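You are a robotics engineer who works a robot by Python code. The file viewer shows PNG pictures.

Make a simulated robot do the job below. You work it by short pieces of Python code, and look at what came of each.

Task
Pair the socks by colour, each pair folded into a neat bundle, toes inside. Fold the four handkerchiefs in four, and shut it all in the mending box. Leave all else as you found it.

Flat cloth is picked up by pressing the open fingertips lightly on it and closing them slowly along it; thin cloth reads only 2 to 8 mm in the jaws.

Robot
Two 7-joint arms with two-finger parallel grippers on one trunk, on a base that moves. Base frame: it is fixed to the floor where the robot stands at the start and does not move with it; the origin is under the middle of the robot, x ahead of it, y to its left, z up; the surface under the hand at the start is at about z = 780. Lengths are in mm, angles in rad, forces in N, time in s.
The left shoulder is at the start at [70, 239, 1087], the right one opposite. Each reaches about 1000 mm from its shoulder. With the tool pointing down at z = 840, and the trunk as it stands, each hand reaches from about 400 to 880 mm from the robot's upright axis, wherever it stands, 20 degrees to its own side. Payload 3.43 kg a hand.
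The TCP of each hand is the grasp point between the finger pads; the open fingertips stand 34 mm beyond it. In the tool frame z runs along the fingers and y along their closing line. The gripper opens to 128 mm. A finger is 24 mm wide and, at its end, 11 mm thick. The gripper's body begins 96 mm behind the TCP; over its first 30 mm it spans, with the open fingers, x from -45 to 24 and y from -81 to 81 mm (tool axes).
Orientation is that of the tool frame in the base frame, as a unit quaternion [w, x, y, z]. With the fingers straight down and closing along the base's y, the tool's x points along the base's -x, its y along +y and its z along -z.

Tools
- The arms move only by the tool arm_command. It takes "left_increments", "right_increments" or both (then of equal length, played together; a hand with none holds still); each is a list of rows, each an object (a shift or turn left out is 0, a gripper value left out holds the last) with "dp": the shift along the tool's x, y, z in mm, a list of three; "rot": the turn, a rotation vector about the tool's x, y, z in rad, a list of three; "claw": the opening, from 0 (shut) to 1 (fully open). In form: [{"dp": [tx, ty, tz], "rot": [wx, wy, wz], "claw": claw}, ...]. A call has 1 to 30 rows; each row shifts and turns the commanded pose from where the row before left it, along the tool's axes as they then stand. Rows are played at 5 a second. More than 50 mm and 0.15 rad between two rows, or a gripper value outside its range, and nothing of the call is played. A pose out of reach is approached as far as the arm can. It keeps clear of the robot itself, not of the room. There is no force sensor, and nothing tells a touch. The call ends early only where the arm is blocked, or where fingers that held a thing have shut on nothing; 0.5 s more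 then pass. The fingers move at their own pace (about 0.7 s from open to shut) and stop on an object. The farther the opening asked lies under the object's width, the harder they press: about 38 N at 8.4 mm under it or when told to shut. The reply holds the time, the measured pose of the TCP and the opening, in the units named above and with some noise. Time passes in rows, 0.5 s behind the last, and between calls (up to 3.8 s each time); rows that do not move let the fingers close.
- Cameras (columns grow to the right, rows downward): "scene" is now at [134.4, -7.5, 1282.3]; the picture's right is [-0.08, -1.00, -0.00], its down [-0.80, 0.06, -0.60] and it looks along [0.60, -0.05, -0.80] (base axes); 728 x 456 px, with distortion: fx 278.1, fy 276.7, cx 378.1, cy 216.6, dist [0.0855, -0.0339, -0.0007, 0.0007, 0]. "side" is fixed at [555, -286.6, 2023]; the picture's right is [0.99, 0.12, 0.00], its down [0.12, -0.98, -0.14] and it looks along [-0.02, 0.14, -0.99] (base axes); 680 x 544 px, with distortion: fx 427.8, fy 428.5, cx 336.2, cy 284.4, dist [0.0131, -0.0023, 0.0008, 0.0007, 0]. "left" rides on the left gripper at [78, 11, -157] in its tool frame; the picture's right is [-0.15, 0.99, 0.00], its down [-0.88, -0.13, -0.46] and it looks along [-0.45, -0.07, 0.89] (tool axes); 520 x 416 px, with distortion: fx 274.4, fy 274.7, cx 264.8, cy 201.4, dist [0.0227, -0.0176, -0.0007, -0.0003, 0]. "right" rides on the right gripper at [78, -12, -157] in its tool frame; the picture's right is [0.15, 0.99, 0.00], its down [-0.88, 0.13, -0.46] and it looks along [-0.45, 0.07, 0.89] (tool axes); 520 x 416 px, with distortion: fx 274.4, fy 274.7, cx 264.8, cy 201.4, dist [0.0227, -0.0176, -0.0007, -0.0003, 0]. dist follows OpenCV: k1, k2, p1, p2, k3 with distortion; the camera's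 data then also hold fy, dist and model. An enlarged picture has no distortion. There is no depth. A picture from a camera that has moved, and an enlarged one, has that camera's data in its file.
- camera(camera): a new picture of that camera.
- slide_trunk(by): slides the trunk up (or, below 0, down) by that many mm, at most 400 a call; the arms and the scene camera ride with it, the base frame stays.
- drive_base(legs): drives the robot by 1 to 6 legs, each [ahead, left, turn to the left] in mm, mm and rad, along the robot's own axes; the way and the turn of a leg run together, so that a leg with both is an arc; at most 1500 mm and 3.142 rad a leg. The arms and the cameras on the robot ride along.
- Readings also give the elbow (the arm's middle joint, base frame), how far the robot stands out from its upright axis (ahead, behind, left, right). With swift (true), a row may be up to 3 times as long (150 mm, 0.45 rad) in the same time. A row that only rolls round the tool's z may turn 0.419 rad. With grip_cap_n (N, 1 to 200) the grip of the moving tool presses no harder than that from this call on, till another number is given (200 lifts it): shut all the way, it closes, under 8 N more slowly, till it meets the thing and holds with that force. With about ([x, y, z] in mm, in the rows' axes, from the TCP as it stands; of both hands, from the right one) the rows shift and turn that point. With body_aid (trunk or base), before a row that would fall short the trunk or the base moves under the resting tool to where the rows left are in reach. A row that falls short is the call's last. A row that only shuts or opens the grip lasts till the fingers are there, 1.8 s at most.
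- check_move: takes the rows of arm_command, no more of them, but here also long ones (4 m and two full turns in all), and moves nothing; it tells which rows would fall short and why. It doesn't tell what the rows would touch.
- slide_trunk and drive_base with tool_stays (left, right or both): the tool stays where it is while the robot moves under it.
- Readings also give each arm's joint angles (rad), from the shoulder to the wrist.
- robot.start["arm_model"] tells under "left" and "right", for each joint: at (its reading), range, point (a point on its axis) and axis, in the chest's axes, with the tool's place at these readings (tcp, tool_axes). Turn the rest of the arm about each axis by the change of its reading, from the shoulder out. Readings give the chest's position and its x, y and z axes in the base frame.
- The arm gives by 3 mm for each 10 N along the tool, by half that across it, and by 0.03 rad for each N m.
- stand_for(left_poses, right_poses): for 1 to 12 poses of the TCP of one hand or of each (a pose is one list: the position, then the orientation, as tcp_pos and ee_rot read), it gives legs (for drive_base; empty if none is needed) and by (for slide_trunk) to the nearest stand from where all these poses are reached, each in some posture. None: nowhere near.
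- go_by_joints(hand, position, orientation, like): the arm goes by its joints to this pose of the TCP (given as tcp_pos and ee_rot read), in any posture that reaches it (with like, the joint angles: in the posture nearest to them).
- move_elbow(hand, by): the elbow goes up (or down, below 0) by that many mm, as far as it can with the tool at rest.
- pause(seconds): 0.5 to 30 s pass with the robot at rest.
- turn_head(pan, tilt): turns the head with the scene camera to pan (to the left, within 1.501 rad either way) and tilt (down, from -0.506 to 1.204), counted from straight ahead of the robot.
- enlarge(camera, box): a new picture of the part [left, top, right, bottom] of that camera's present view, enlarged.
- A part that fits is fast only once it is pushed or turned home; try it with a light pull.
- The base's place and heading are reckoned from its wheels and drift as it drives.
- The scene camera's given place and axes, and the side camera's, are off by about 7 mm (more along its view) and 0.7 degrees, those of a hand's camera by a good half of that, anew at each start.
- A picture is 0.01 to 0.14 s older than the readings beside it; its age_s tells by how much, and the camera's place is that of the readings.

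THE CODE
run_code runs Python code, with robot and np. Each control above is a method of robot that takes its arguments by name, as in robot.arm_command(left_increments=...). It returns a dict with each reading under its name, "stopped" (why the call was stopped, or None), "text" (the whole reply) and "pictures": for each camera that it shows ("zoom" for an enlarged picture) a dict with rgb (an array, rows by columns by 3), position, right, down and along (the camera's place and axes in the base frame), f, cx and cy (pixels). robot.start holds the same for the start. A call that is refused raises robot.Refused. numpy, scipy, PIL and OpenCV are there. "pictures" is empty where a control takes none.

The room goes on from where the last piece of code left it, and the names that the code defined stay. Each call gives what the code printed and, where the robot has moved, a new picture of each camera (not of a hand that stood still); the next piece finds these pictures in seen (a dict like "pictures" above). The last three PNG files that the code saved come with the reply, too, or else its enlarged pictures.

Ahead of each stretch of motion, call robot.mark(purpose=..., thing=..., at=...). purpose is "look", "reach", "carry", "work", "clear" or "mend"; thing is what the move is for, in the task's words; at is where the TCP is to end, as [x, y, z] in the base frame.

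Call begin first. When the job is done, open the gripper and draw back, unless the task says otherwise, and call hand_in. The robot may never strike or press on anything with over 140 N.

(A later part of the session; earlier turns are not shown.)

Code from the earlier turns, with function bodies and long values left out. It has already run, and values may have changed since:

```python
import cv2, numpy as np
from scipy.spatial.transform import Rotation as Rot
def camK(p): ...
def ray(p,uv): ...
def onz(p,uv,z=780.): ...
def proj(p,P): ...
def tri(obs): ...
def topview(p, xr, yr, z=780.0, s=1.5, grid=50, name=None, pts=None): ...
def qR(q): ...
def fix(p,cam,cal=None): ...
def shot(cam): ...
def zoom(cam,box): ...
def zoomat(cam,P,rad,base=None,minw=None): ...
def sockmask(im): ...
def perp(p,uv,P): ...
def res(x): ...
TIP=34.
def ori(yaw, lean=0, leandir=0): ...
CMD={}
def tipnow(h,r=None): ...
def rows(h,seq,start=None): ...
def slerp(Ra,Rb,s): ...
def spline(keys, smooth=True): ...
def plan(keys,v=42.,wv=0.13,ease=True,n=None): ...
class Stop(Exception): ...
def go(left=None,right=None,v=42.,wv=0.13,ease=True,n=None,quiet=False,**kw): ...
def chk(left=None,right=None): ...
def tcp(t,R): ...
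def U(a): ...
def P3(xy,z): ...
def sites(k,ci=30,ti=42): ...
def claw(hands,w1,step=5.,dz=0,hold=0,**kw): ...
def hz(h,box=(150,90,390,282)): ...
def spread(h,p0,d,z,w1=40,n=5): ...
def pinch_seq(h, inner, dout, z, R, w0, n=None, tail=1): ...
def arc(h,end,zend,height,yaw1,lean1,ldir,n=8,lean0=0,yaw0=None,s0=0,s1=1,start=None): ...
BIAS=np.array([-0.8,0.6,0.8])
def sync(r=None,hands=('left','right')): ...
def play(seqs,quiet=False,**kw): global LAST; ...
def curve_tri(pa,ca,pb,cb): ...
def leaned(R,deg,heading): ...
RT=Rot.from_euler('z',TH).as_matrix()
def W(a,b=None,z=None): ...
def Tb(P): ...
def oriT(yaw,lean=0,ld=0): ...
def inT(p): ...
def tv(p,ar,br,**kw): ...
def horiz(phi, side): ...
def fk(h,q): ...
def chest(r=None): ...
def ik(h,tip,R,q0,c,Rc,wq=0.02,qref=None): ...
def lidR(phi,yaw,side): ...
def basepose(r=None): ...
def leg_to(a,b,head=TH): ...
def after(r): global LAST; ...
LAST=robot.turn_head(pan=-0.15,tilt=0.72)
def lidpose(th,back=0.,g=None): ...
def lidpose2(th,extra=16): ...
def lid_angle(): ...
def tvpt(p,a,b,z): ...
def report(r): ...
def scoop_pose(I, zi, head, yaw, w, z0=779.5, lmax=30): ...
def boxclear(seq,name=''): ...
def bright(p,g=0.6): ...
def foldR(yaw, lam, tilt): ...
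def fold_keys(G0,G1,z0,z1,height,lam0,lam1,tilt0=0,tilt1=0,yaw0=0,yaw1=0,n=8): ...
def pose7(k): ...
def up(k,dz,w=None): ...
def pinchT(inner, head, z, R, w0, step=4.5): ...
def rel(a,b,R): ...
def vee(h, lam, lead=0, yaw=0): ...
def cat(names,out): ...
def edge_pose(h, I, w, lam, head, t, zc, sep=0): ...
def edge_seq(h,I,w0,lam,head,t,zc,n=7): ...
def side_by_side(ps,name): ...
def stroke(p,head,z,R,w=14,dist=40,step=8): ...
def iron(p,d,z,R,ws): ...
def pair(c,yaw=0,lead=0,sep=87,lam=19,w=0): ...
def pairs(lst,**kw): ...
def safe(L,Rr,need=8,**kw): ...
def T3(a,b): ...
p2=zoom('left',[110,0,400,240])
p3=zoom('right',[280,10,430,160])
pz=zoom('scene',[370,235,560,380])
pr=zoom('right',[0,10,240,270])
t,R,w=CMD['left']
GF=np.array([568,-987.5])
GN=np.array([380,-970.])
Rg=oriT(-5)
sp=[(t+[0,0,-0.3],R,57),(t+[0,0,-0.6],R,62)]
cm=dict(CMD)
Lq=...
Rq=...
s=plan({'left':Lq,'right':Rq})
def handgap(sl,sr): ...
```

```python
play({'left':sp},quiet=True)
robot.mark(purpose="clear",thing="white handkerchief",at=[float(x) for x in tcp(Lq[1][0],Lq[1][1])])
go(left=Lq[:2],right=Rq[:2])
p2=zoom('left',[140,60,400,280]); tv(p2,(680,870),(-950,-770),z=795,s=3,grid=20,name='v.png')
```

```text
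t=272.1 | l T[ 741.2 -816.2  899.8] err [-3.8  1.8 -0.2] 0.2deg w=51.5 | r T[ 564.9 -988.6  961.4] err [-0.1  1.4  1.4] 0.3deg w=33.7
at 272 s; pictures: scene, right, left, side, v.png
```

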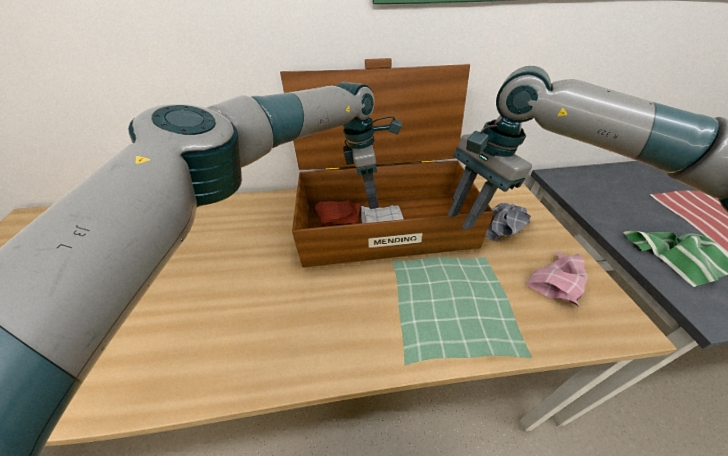

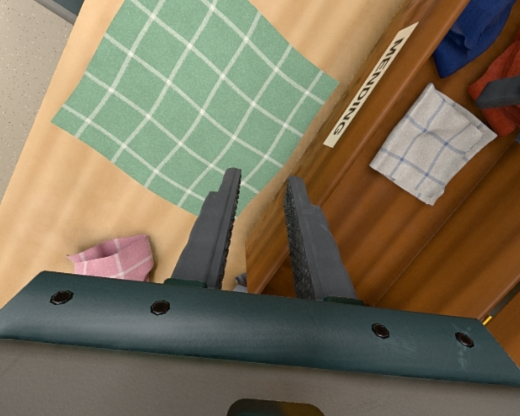

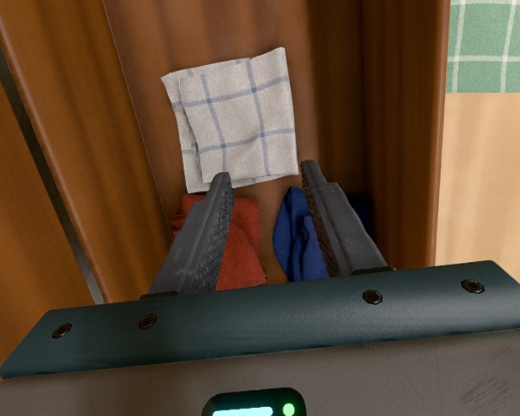

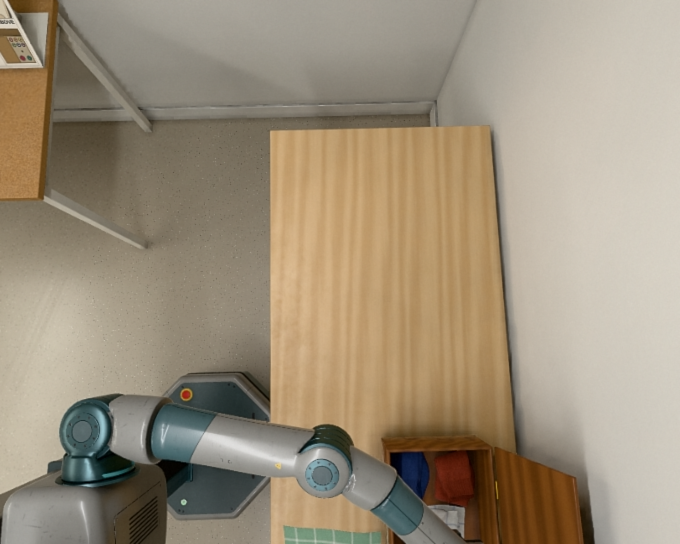

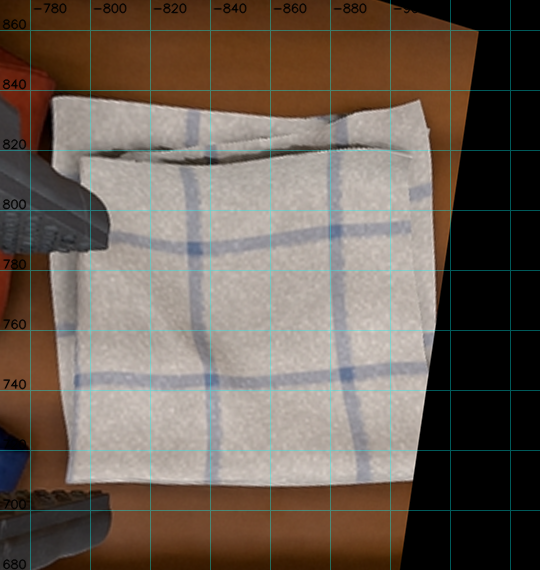

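```python
Rkeep=CMD['left'][1]; sync(hands=('left',)); print(BIAS, np.round(Tb(CMD['left'][0]),1), np.degrees(Rot.from_matrix(Rkeep.T@CMD['left'][1]).as_rotvec()))
robot.mark(purpose="reach",thing="green handkerchief",at=[float(x) for x in tcp(W(P3(GF,779)),Rg)])
go(left=Lq[2:],right=Rq[2:])
pl=zoom('left',[150,90,390,282]); pr=zoom('right',[150,90,390,282]); side_by_side([pl,pr],'v.png')
```

```text
[-0.8  0.6  0.8] [ 741.9 -816.9  899. ] [-0.1  0.1 -0.2]
t=276.3 | l T[ 566.6 -986.4  799.9] err [-1.4  1.1 -0.1] 0.5deg w=37.5 | r T[ 379.3 -968.5  801.1] err [-0.7  1.5  1.1] 0.2deg w=33.7
at 276 s; pictures: scene, right, left, side, v.png
```

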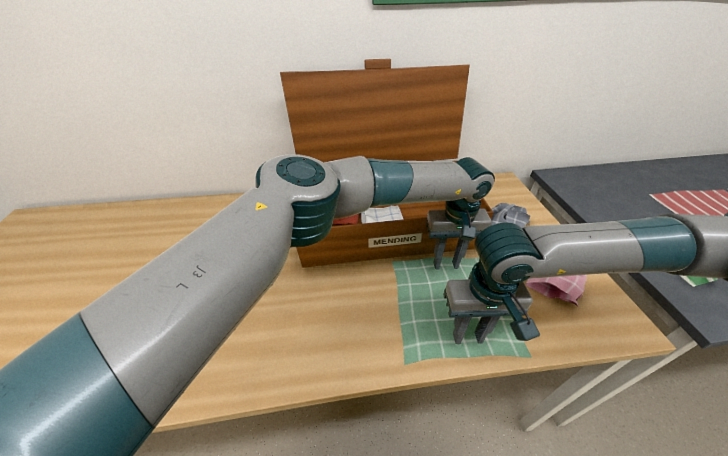

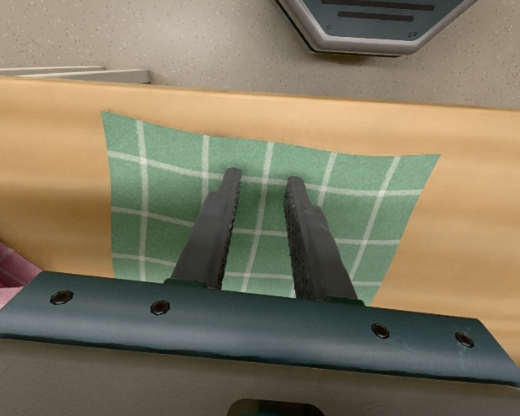

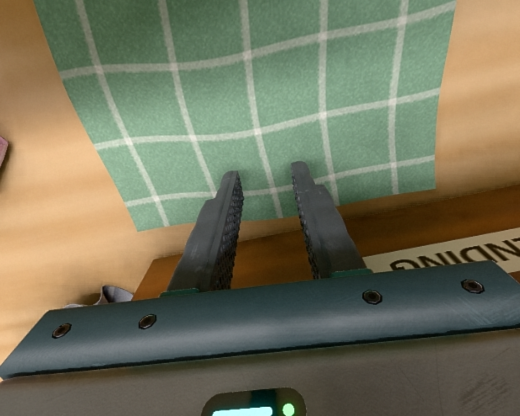

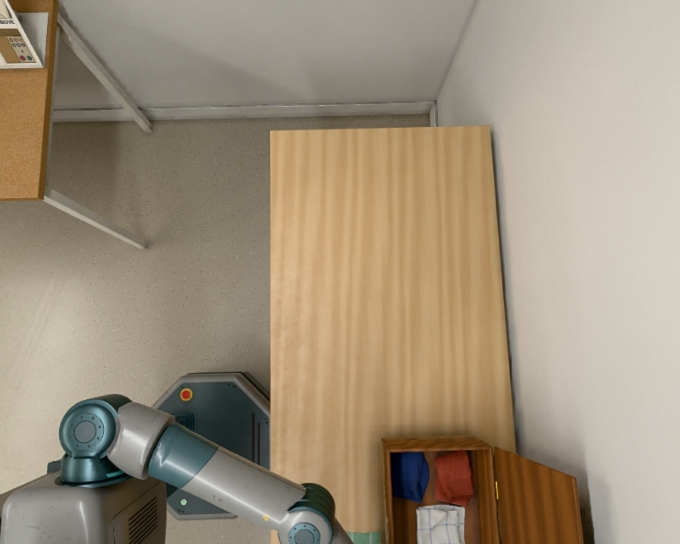

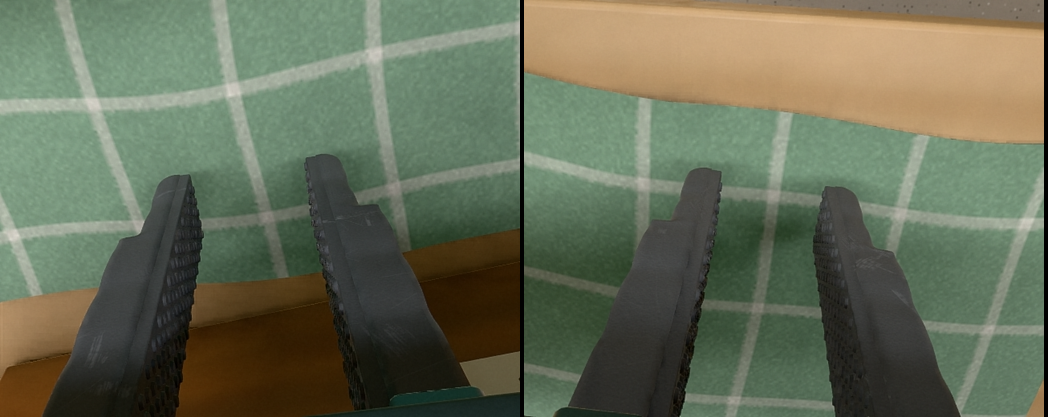

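```python
for p,uvs in((pl,[(233,92),(266,212),(282,274)]),(pr,[(785-524,116),(773-524,200),(756-524,313)])):
    print([np.round(Tb(onz(p,uv,780.6))[:2],1) for uv in uvs])
for h in('left','right'):
    R=qR(LAST[h+'_ee_rot']); print(h,'y-axis tilt',np.degrees(np.arcsin(R[2,1])).round(2),'x-axis tilt',np.degrees(np.arcsin(R[2,0])).round(2), 'cmd', np.degrees(np.arcsin(CMD[h][1][2,1])).round(2))
```

```text
[array([ 534.5, -985.8]), array([ 581.5, -984.5]), array([ 609.6, -984.2])]
[array([ 351.7, -964.7]), array([ 384.1, -967.1]), array([ 435.5, -971.2])]
left y-axis tilt 0.45 x-axis tilt -0.24 cmd 0.0
right y-axis tilt 0.0 x-axis tilt -0.0 cmd 0.0
at 276 s; pictures: none, as the robot has not moved
```

```python
for p,uvs,h in((pl,[(191,177),(306,158)],'left'),(pr,[(722-524,172),(823-524,189)],'right')):
    t=np.array(LAST[h+'_tcp_pos'])+TIP*qR(LAST[h+'_ee_rot'])[:,2]
    q=[Tb(onz(p,uv,t[2])) for uv in uvs]; print(h,np.round(q,1),np.round(np.mean(q,0),1),np.round(Tb(t),1))
print(CMD['left'][1][:,1], Rg[:,1])
```

```text
left [[  554.4 -1004.9   799.9]
 [  556.7  -966.2   799.9]] [ 555.6 -985.5  799.9] [ 566.6 -986.4  799.9]
right [[ 366.4 -985.2  801.1]
 [ 370.5 -950.9  801.1]] [ 368.4 -968.1  801.1] [ 379.3 -968.5  801.1]
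[-0.1  1.   0. ] [-0.1  1.   0. ]
at 276 s; pictures: none, as the robot has not moved
```

```python
GF=np.array([568.5,-991.2]); GN=np.array([380,-973.5])
RgL=Rg@Rot.from_euler('x',0.3,degrees=True).as_matrix(); print(np.degrees(np.arcsin(RgL[2,1])))
def midpinch(p,z,R,w0,step=4.5):
    n=int(np.ceil((w0-4)/step))
    return [(W(P3(p,z-0.06*(i+1))),R,w0+(4-w0)*(i+1)/n) for i in range(n)]+[(W(P3(p,z)),R,0)]
dl=[(W(P3(GF+[0,1],791)),RgL,36),(W(P3(GF,783.5)),RgL,36),(W(P3(GF,779.7)),RgL,36),(W(P3(GF,779.6)),RgL,36)]
dr=[(W(P3(GN+[0,1],791)),Rg,36),(W(P3(GN,783.5)),Rg,36),(W(P3(GN,779.5)),Rg,36),(W(P3(GN,779.4)),Rg,36)]
robot.mark(purpose="reach",thing="green handkerchief",at=[float(x) for x in tcp(W(P3(GF,779.6)),Rg)])
play({'left':dl+midpinch(GF,779.6,RgL,36),'right':dr+midpinch(GN,779.4,Rg,36)})
pl=zoom('left',[150,90,390,282]); pr=zoom('right',[150,90,390,282]); side_by_side([pl,pr],'v.png')
```

```text
-0.30000000000000004
t=280.3 | l T[ 566.7 -990.9  780.8] err [-1.8  0.3  1.2] 0.4deg w=1.8 | r T[ 379.6 -971.9  781.6] err [-0.4  1.6  2.2] 0.3deg w=1.7
at 280 s; pictures: scene, right, left, side, v.png
```

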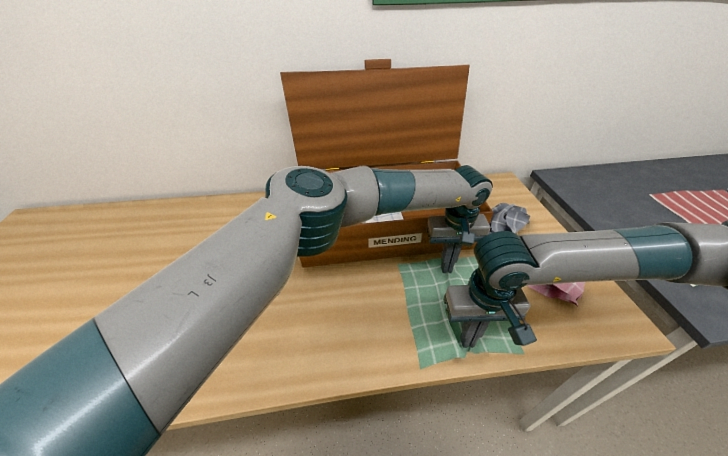

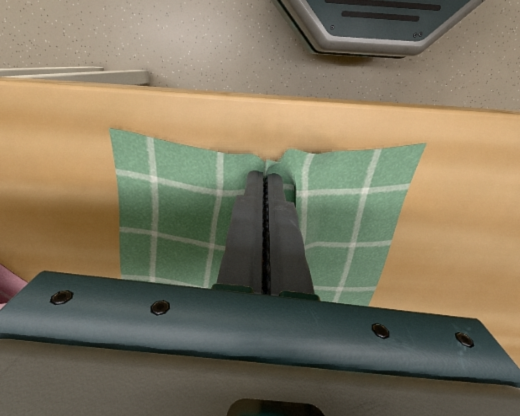

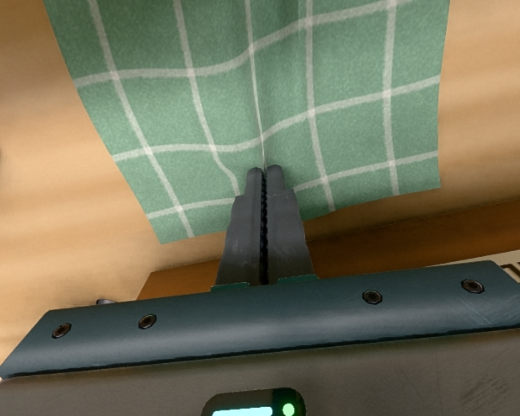

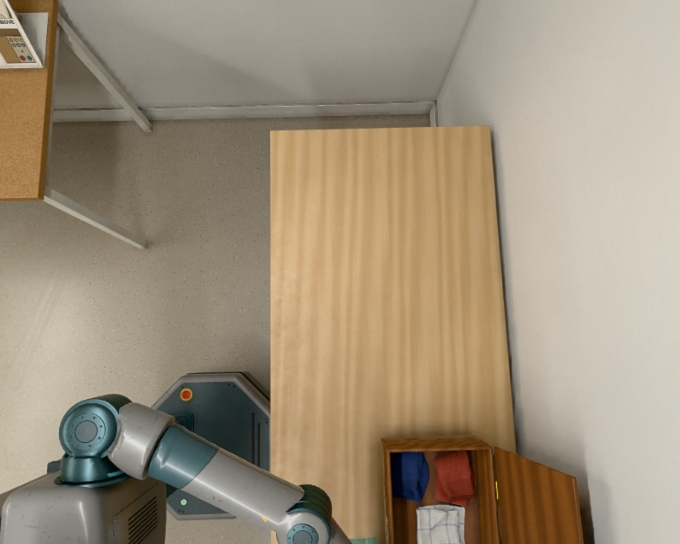

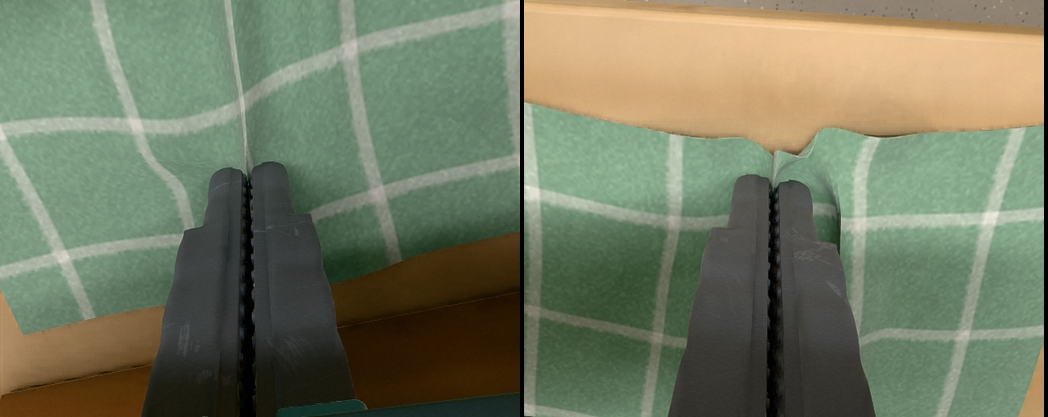

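```python
SEP=np.linalg.norm(GF-GN); print(SEP)
def fb(c,yaw,lean,w=0,sep=None):
    sep=sep or SEP; c=np.array(c,float); e=P3(U(yaw),0); R=oriT(yaw,abs(lean),(yaw+90) if lean>0 else (yaw-90))
    return (W(c+e*sep/2),R,w),(W(c-e*sep/2),R,w)
def fbs(l,**k):
    ps=[fb(*a,**k) for a in l]; return [p[0] for p in ps],[p[1] for p in ps]
x=fb((464,-835,788),0,30)[0]; print(np.round(RT.T@x[1][:,2],2))
LA,RA=fbs([((473,-982,800),-5.2,0),((468,-982,860),-2.5,0),((464,-982,915),0,0)])
LB,RB=fbs([((464,-962,902),0,6),((464,-922,862),0,16),((464,-882,822),0,26),((464,-853,797),0,33),((464,-832,788),0,35)])
safe(LA+LB,RA+RB)
```

```text
189.3291842268381
[ 0.   0.5 -0.9]
L clearance to box 11, body over table 68
R clearance to box 196, body over table 68
every row is in reach
at 280 s; pictures: scene, side
```

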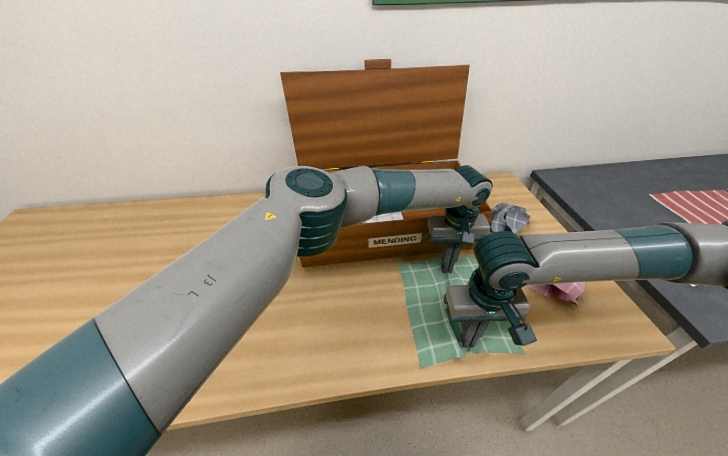

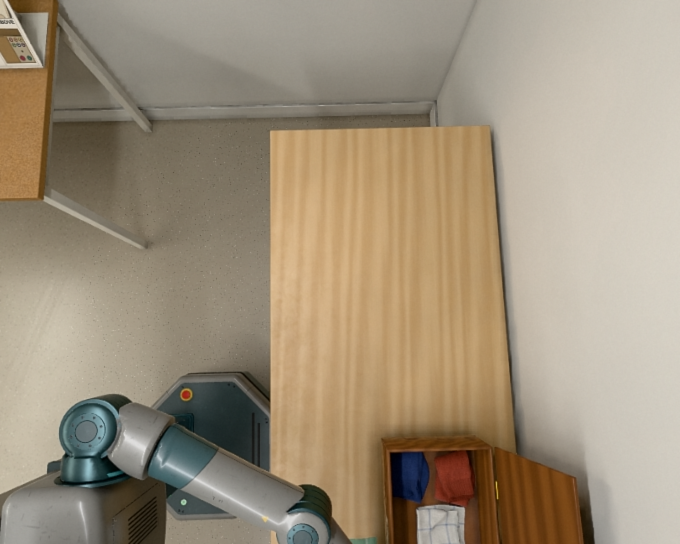

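```python
LB,RB=fbs([((464,-962,902),0,-6),((464,-922,862),0,-16),((464,-882,822),0,-26),((464,-853,797),0,-33),((464,-832,788),0,-35)])
safe(LA+LB,RA+RB)
robot.mark(purpose="work",thing="green handkerchief",at=[float(x) for x in tcp(LB[-1][0],LB[-1][1])])
go(left=LA,right=RA,v=30)
pl=zoom('left',[110,20,420,268]); pr=zoom('right',[110,20,420,268]); pz=zoom('scene',[380,220,560,380]); side_by_side([pl,pr,pz],'v.png')
```

```text
L clearance to box 10, body over table 68
R clearance to box 196, body over table 68
every row is in reach
t=282.2 | l T[ 557.1 -981.2  914.9] err [-1.6  0.8 -0.1] 0.4deg w=1.8 | r T[ 369.  -980.1  915.7] err [-0.4  1.9  0.7] 0.3deg w=1.7
at 282 s; pictures: scene, right, left, side, v.png
```

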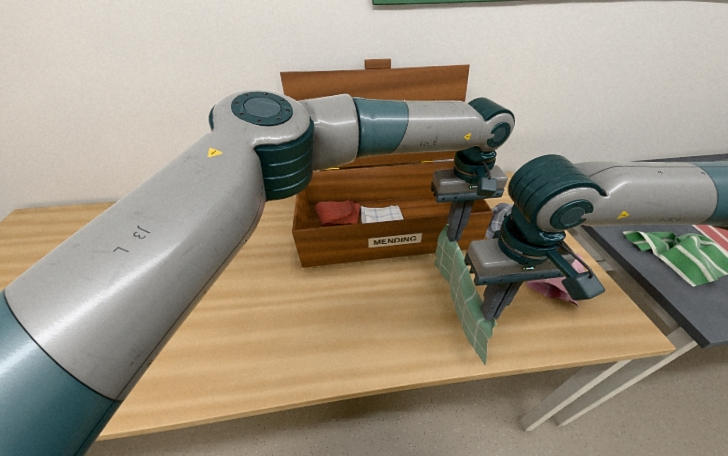

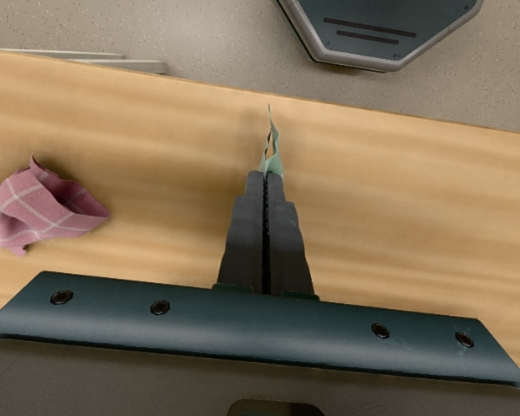

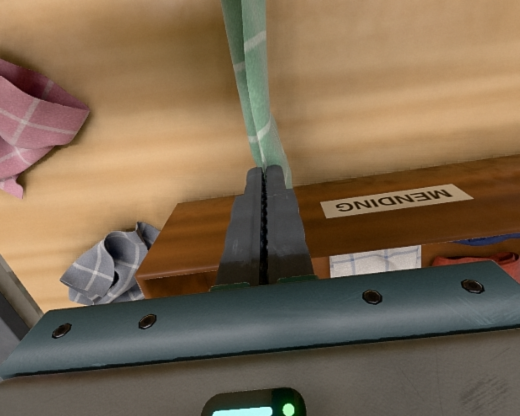

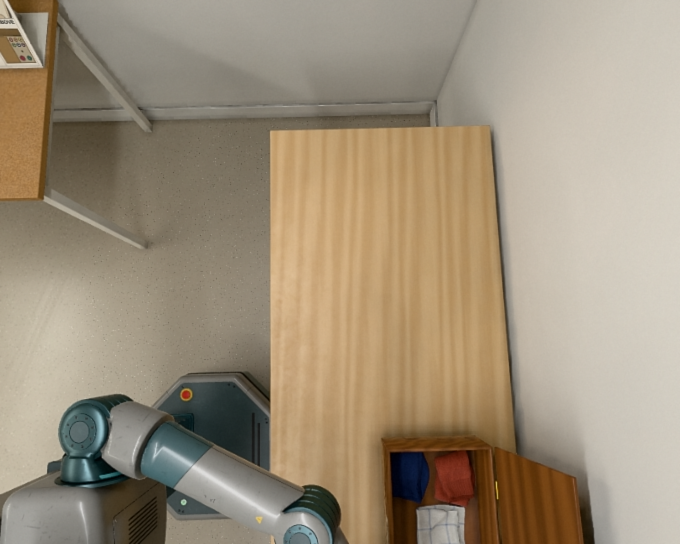

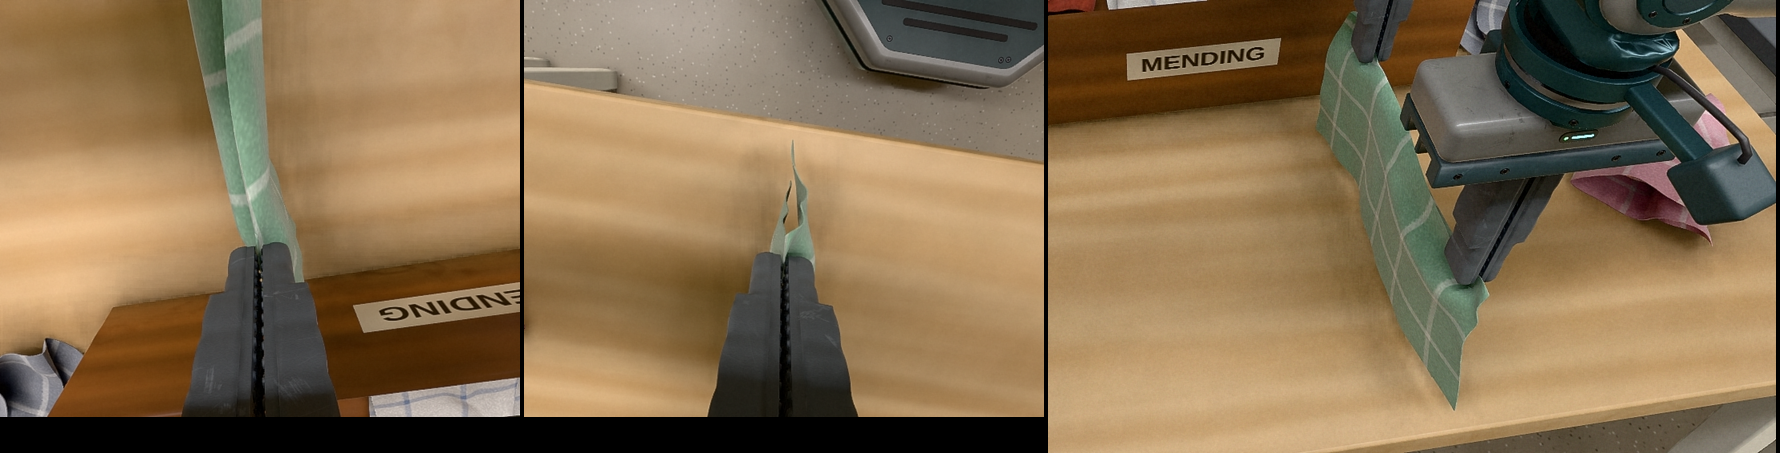

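```python
PK3=zoom('left',[0,50,160,210]); GR3=zoom('left',[40,205,170,315]); PK4=zoom('right',[0,140,140,270])
go(left=LB,right=RB,v=26)
pl=zoom('left',[0,0,400,320]); pr=zoom('right',[0,60,400,380]); pz=zoom('scene',[360,230,520,380]); side_by_side([pl,pr,pz],'v.png')
```

```text
t=287.1 | l T[ 557.8 -829.4  790. ] err [-0.9  2.6  2. ] 0.1deg w=1.8 | r T[ 369.8 -830.4  788.6] err [0.5 1.6 0.6] 0.3deg w=1.7
at 287 s; pictures: scene, right, left, side, v.png
```

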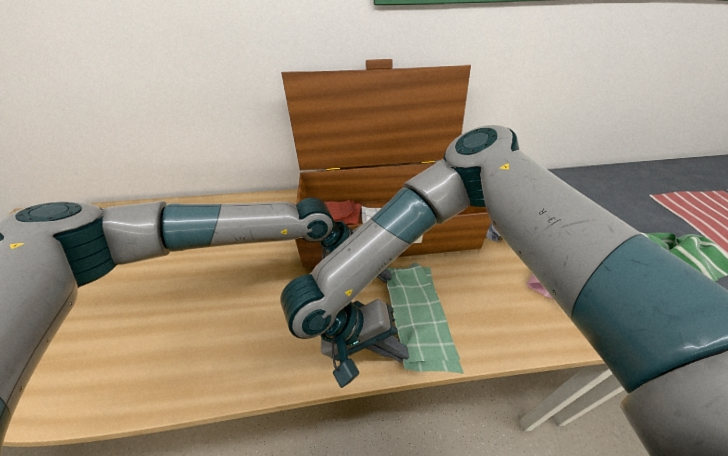

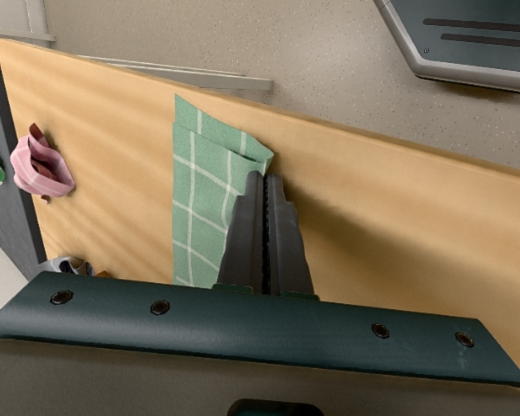

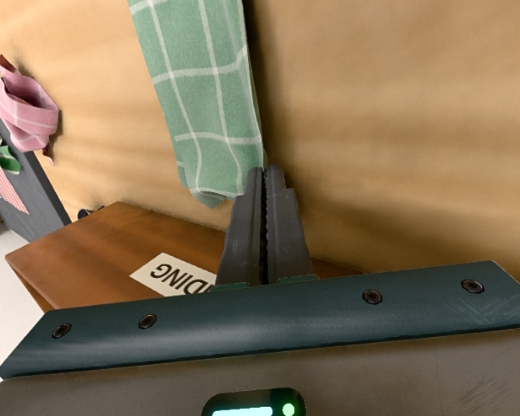

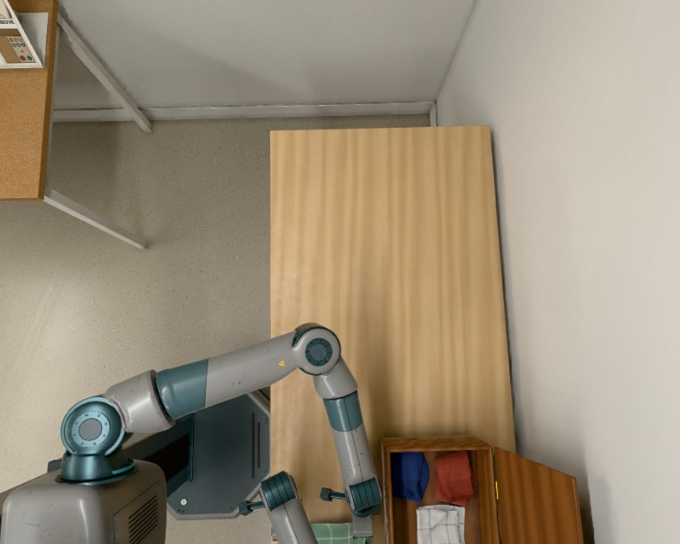

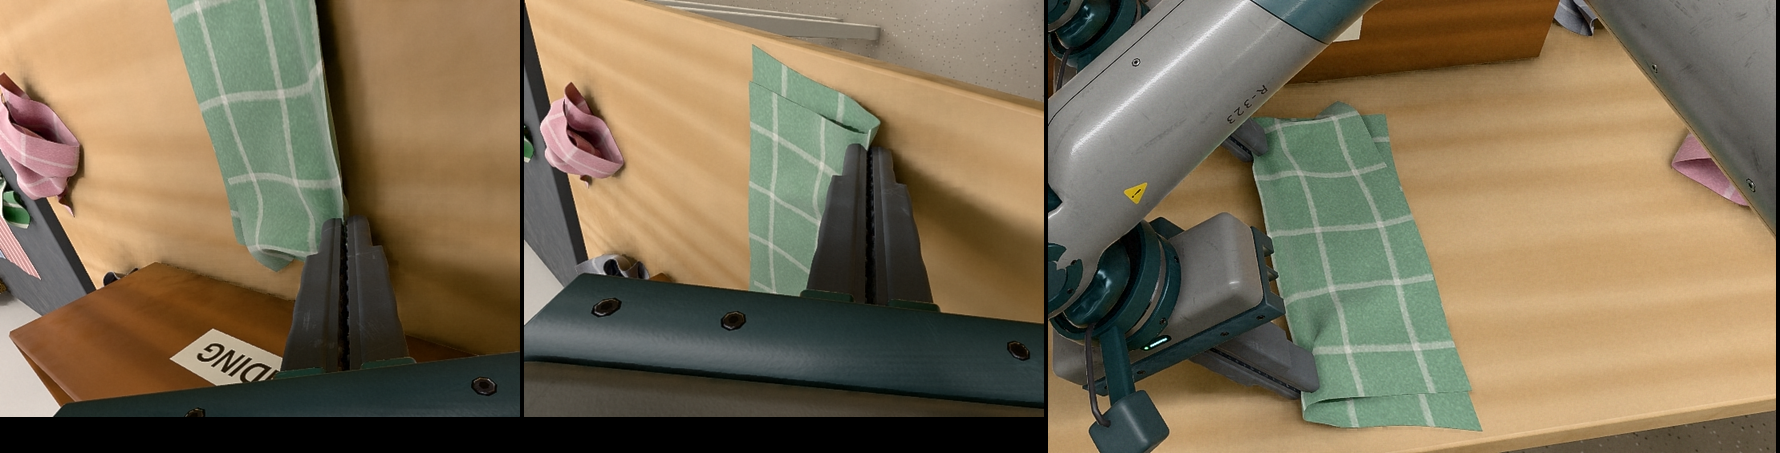

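```python
tv(pz,(310,630),(-990,-800),z=781.5,s=2.6,grid=20,name='a.png'); tv(pl,(310,630),(-990,-800),z=781.5,s=2.6,grid=20,name='b.png'); tv(pr,(310,630),(-990,-800),z=781.5,s=2.6,grid=20,name='c.png'); cat(['a.png','b.png','c.png'],'v.png')
p4=zoom('left',[150,130,280,234]); p5=zoom('scene',[385,255,445,295]); side_by_side([p4,p5],'w.png')
```

```text
at 287 s; pictures: v.png, w.png
```

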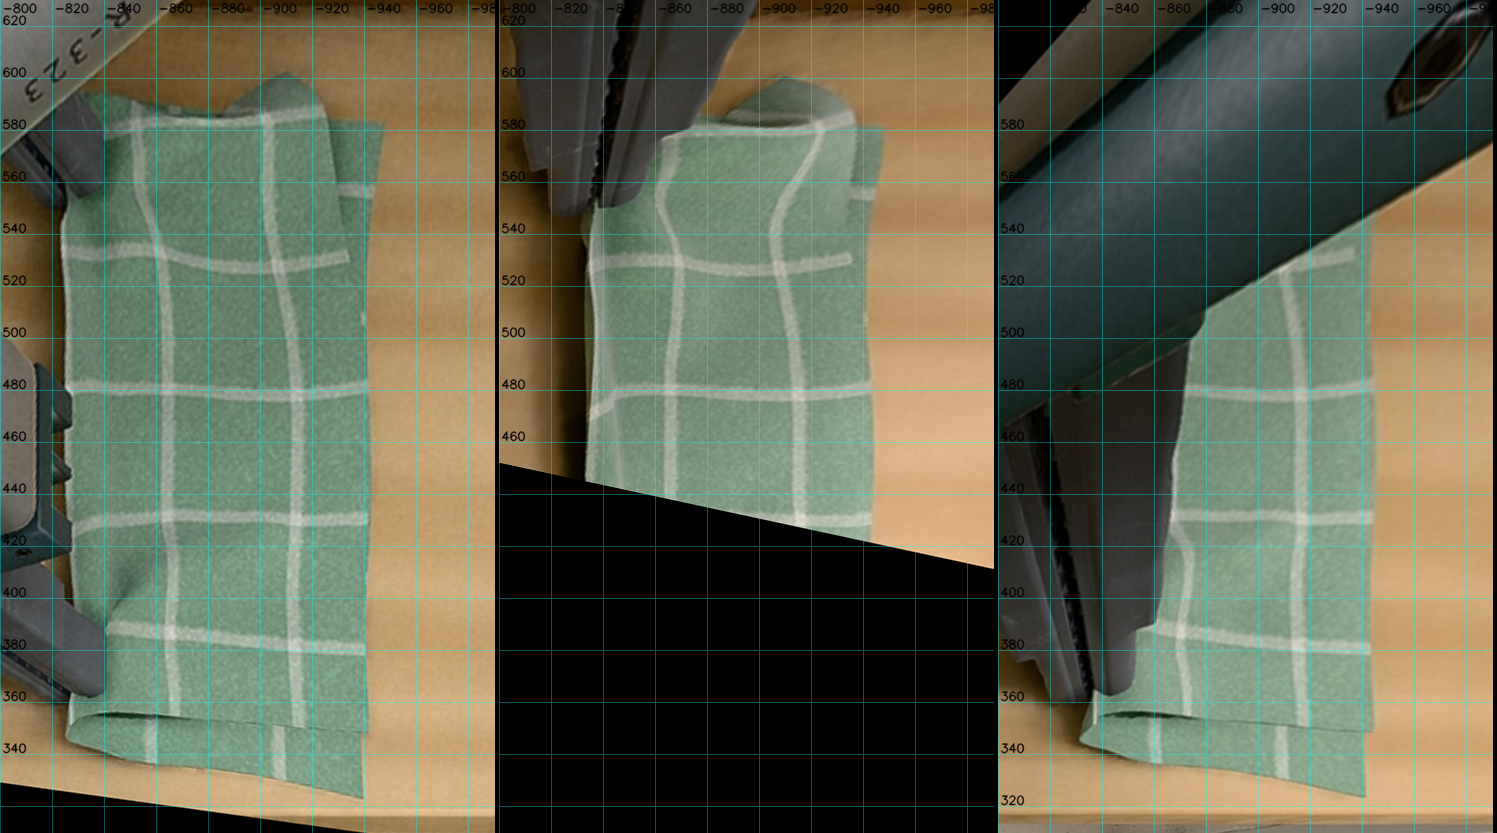

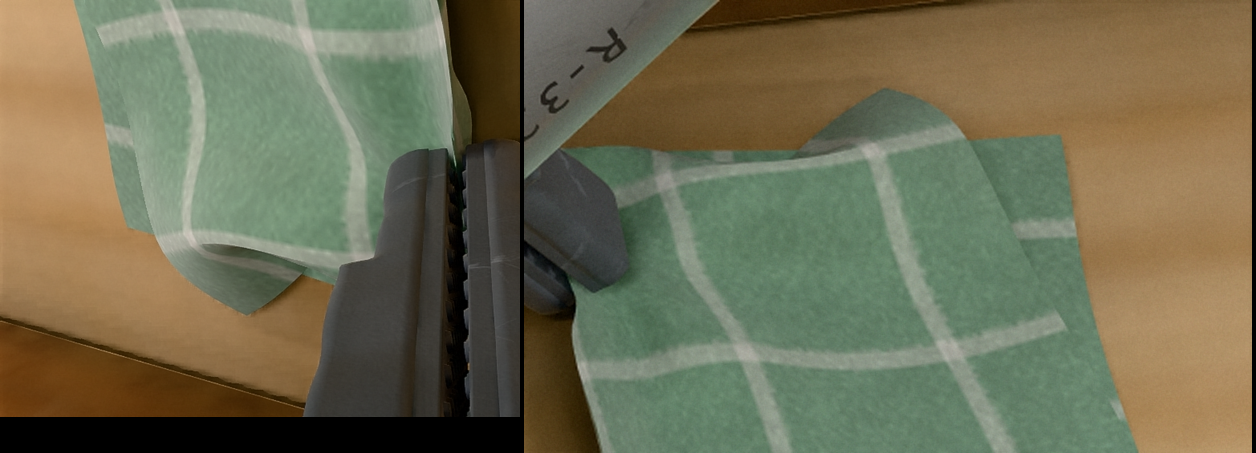

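```python
def rel(h,w,sgn=+1):
    # open with the lower finger still
    t,R,_=CMD[h]; y=R[:,1]*np.sign(R[2,1]); return (t+y*w/2,R,w)
s={}
for h in('left','right'):
    a=rel(h,8); b=rel(h,16); s[h]=[a,b]
cm=dict(CMD); CMD['left']=s['left'][-1]; CMD['right']=s['right'][-1]
print(np.round(Tb(CMD['left'][0]),1))
Lq,Rq=fbs([((464,-818,794),0,-35,16),((462,-808,812),0,-26,16),((460,-835,845),0,-8,16)])
s2=plan({'left':Lq,'right':Rq},v=22); boxclear(s2['left']); chk(left=Lq,right=Rq); CMD.update(cm)
robot.mark(purpose="clear",thing="green handkerchief",at=[float(x) for x in tcp(Lq[-1][0],Lq[-1][1])])
play({h:s[h]+s2[h] for h in s})
pl=zoom('left',[60,0,360,240]); pr=zoom('right',[60,80,360,320]); pz=zoom('scene',[360,230,520,380])
tv(pz,(310,630),(-990,-790),z=781.5,s=2.4,grid=20,name='a.png'); tv(pl,(310,630),(-990,-790),z=781.5,s=2.4,grid=20,name='b.png'); tv(pr,(310,630),(-990,-790),z=781.5,s=2.4,grid=20,name='c.png'); cat(['a.png','b.png','c.png'],'v.png')
```

```text
[ 558.7 -838.6  792.6]
 clearance to box 18, body over table 73
every row is in reach
t=290.2 | l T[ 553.5 -834.1  845.4] err [-1.1  0.9  0.4] 0.3deg w=15.8 | r T[ 365.9 -833.6  844.9] err [ 0.6  1.4 -0.1] 0.2deg w=15.7
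at 290 s; pictures: scene, right, left, side, v.png
```

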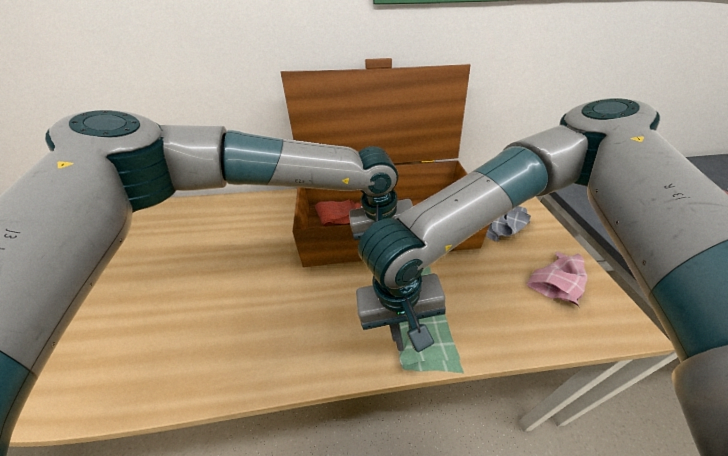

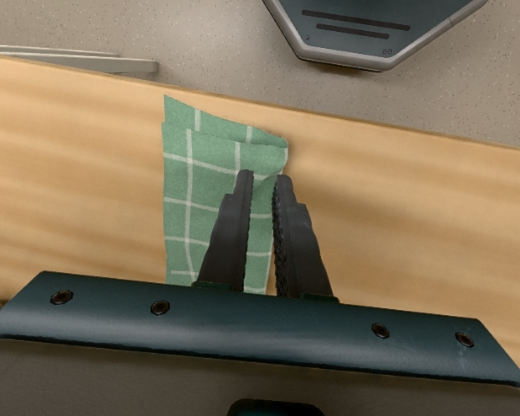

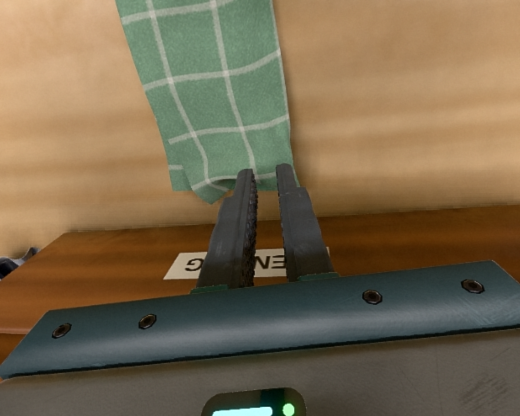

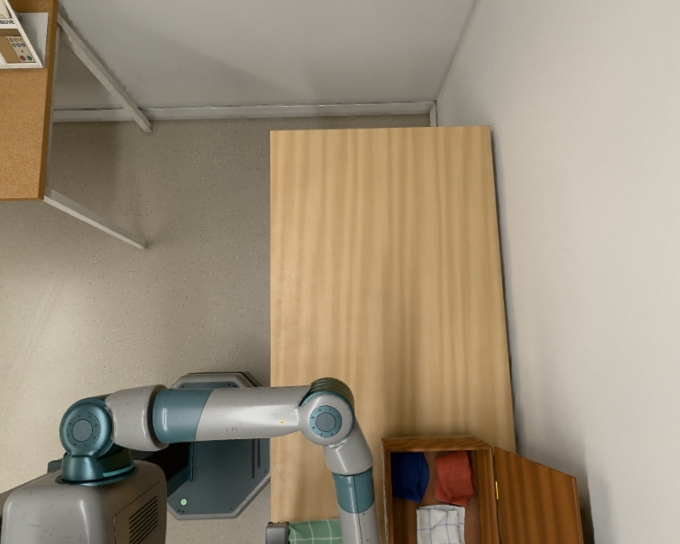

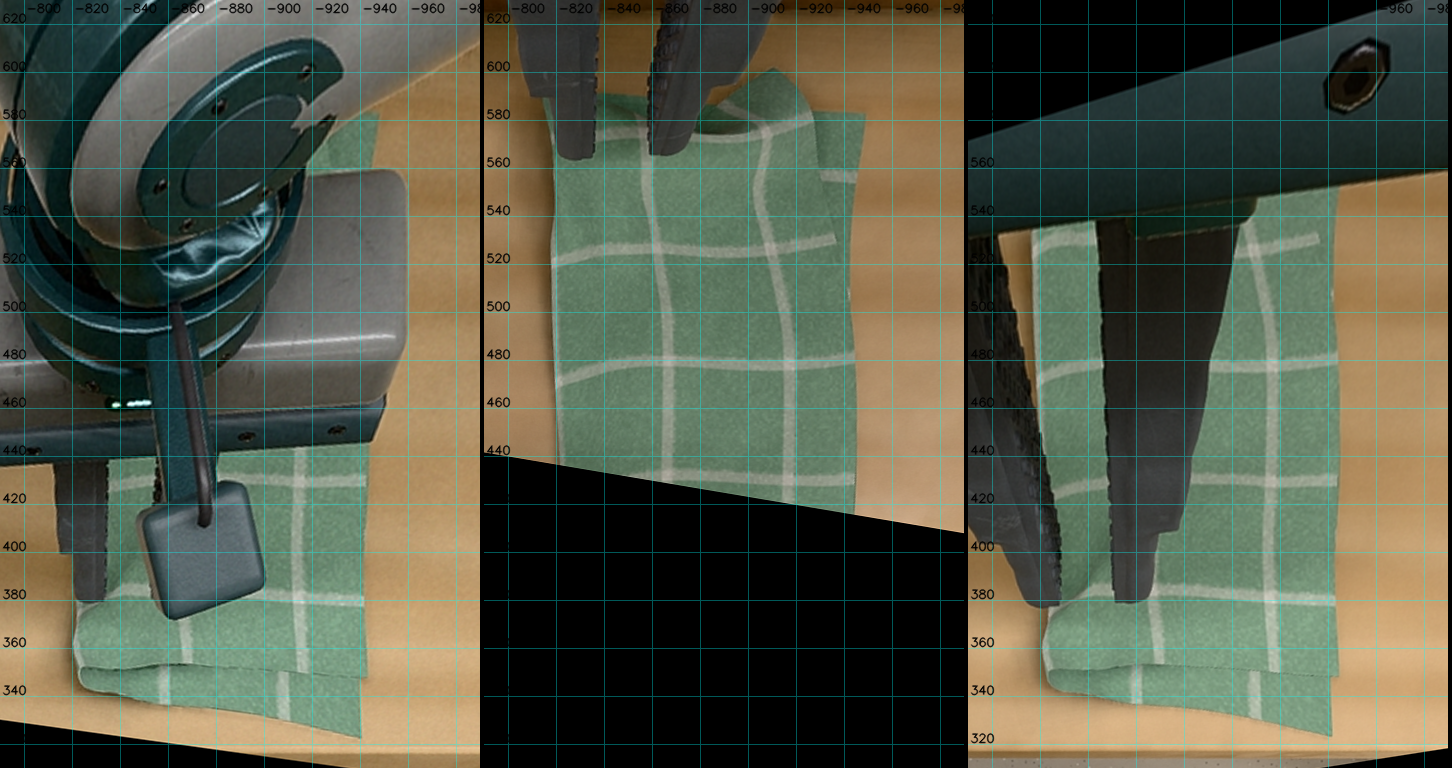

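```python
S0=np.array([457,-893.]); D=np.array([-24,10.])
def st(f,zl=780.2,zr=781.2,w=50):
    c=S0+f*D
    return (W(c[0]+91,c[1],zl),oriT(0),w),(W(c[0]-91,c[1],zr),oriT(0),w)
a=st(0,812,812); b=st(0,786,786); c=st(0)
Lq=[a[0],b[0],c[0]]; Rq=[a[1],b[1],c[1]]
s=plan({'left':Lq,'right':Rq},v=24); boxclear(s['left']); handgap(s['left'],s['right']); chk(left=Lq+[st(1)[0]],right=Rq+[st(1)[1]])
```

```text
clearance to box 29, body over table 130
hand gap 31
every row is in reach
at 290 s; pictures: scene, side
```

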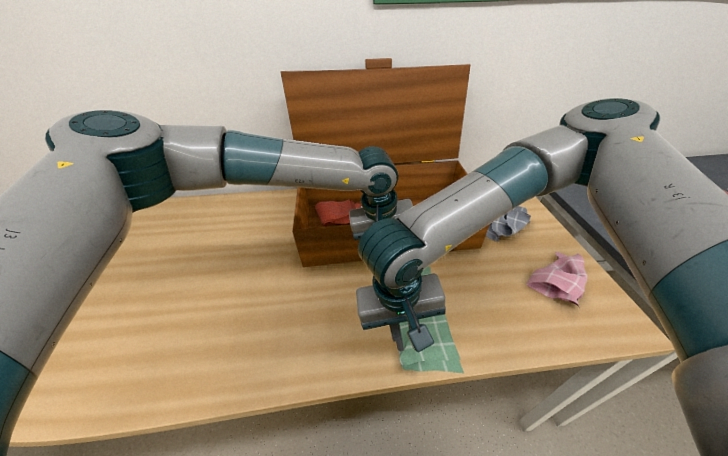

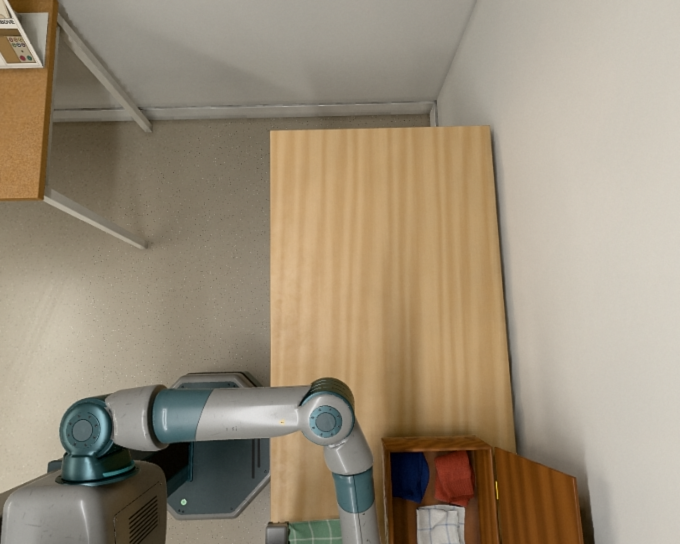

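```python
robot.mark(purpose="work",thing="green handkerchief",at=[float(x) for x in tcp(st(1)[1][0],oriT(0))])
for f in(0.15,0.33,0.5):
    x=st(f); s['left'].append(x[0]); s['right'].append(x[1])
play(s)
def look3(ar,br,s=2.2,z=781.5,bl=(60,0,420,288),br_=(60,40,420,328),bs=(360,230,520,380)):
    global pl,pr,pz
    pl=zoom('left',list(bl)); pr=zoom('right',list(br_)); pz=zoom('scene',list(bs))
    for p,n in((pz,'a'),(pl,'b'),(pr,'c')): tv(p,ar,br,z=z,s=s,grid=20,name=n+'.png')
    cat(['a.png','b.png','c.png'],'v.png')
look3((300,630),(-990,-790))
```

```text
t=292.6 | l T[ 535.2 -887.9  781.4] err [-0.8  0.1  1.2] 0.2deg w=49.8 | r T[ 354.3 -886.9  782.2] err [0.3 1.1 1. ] 0.3deg w=49.6
at 293 s; pictures: scene, right, left, side, v.png
```

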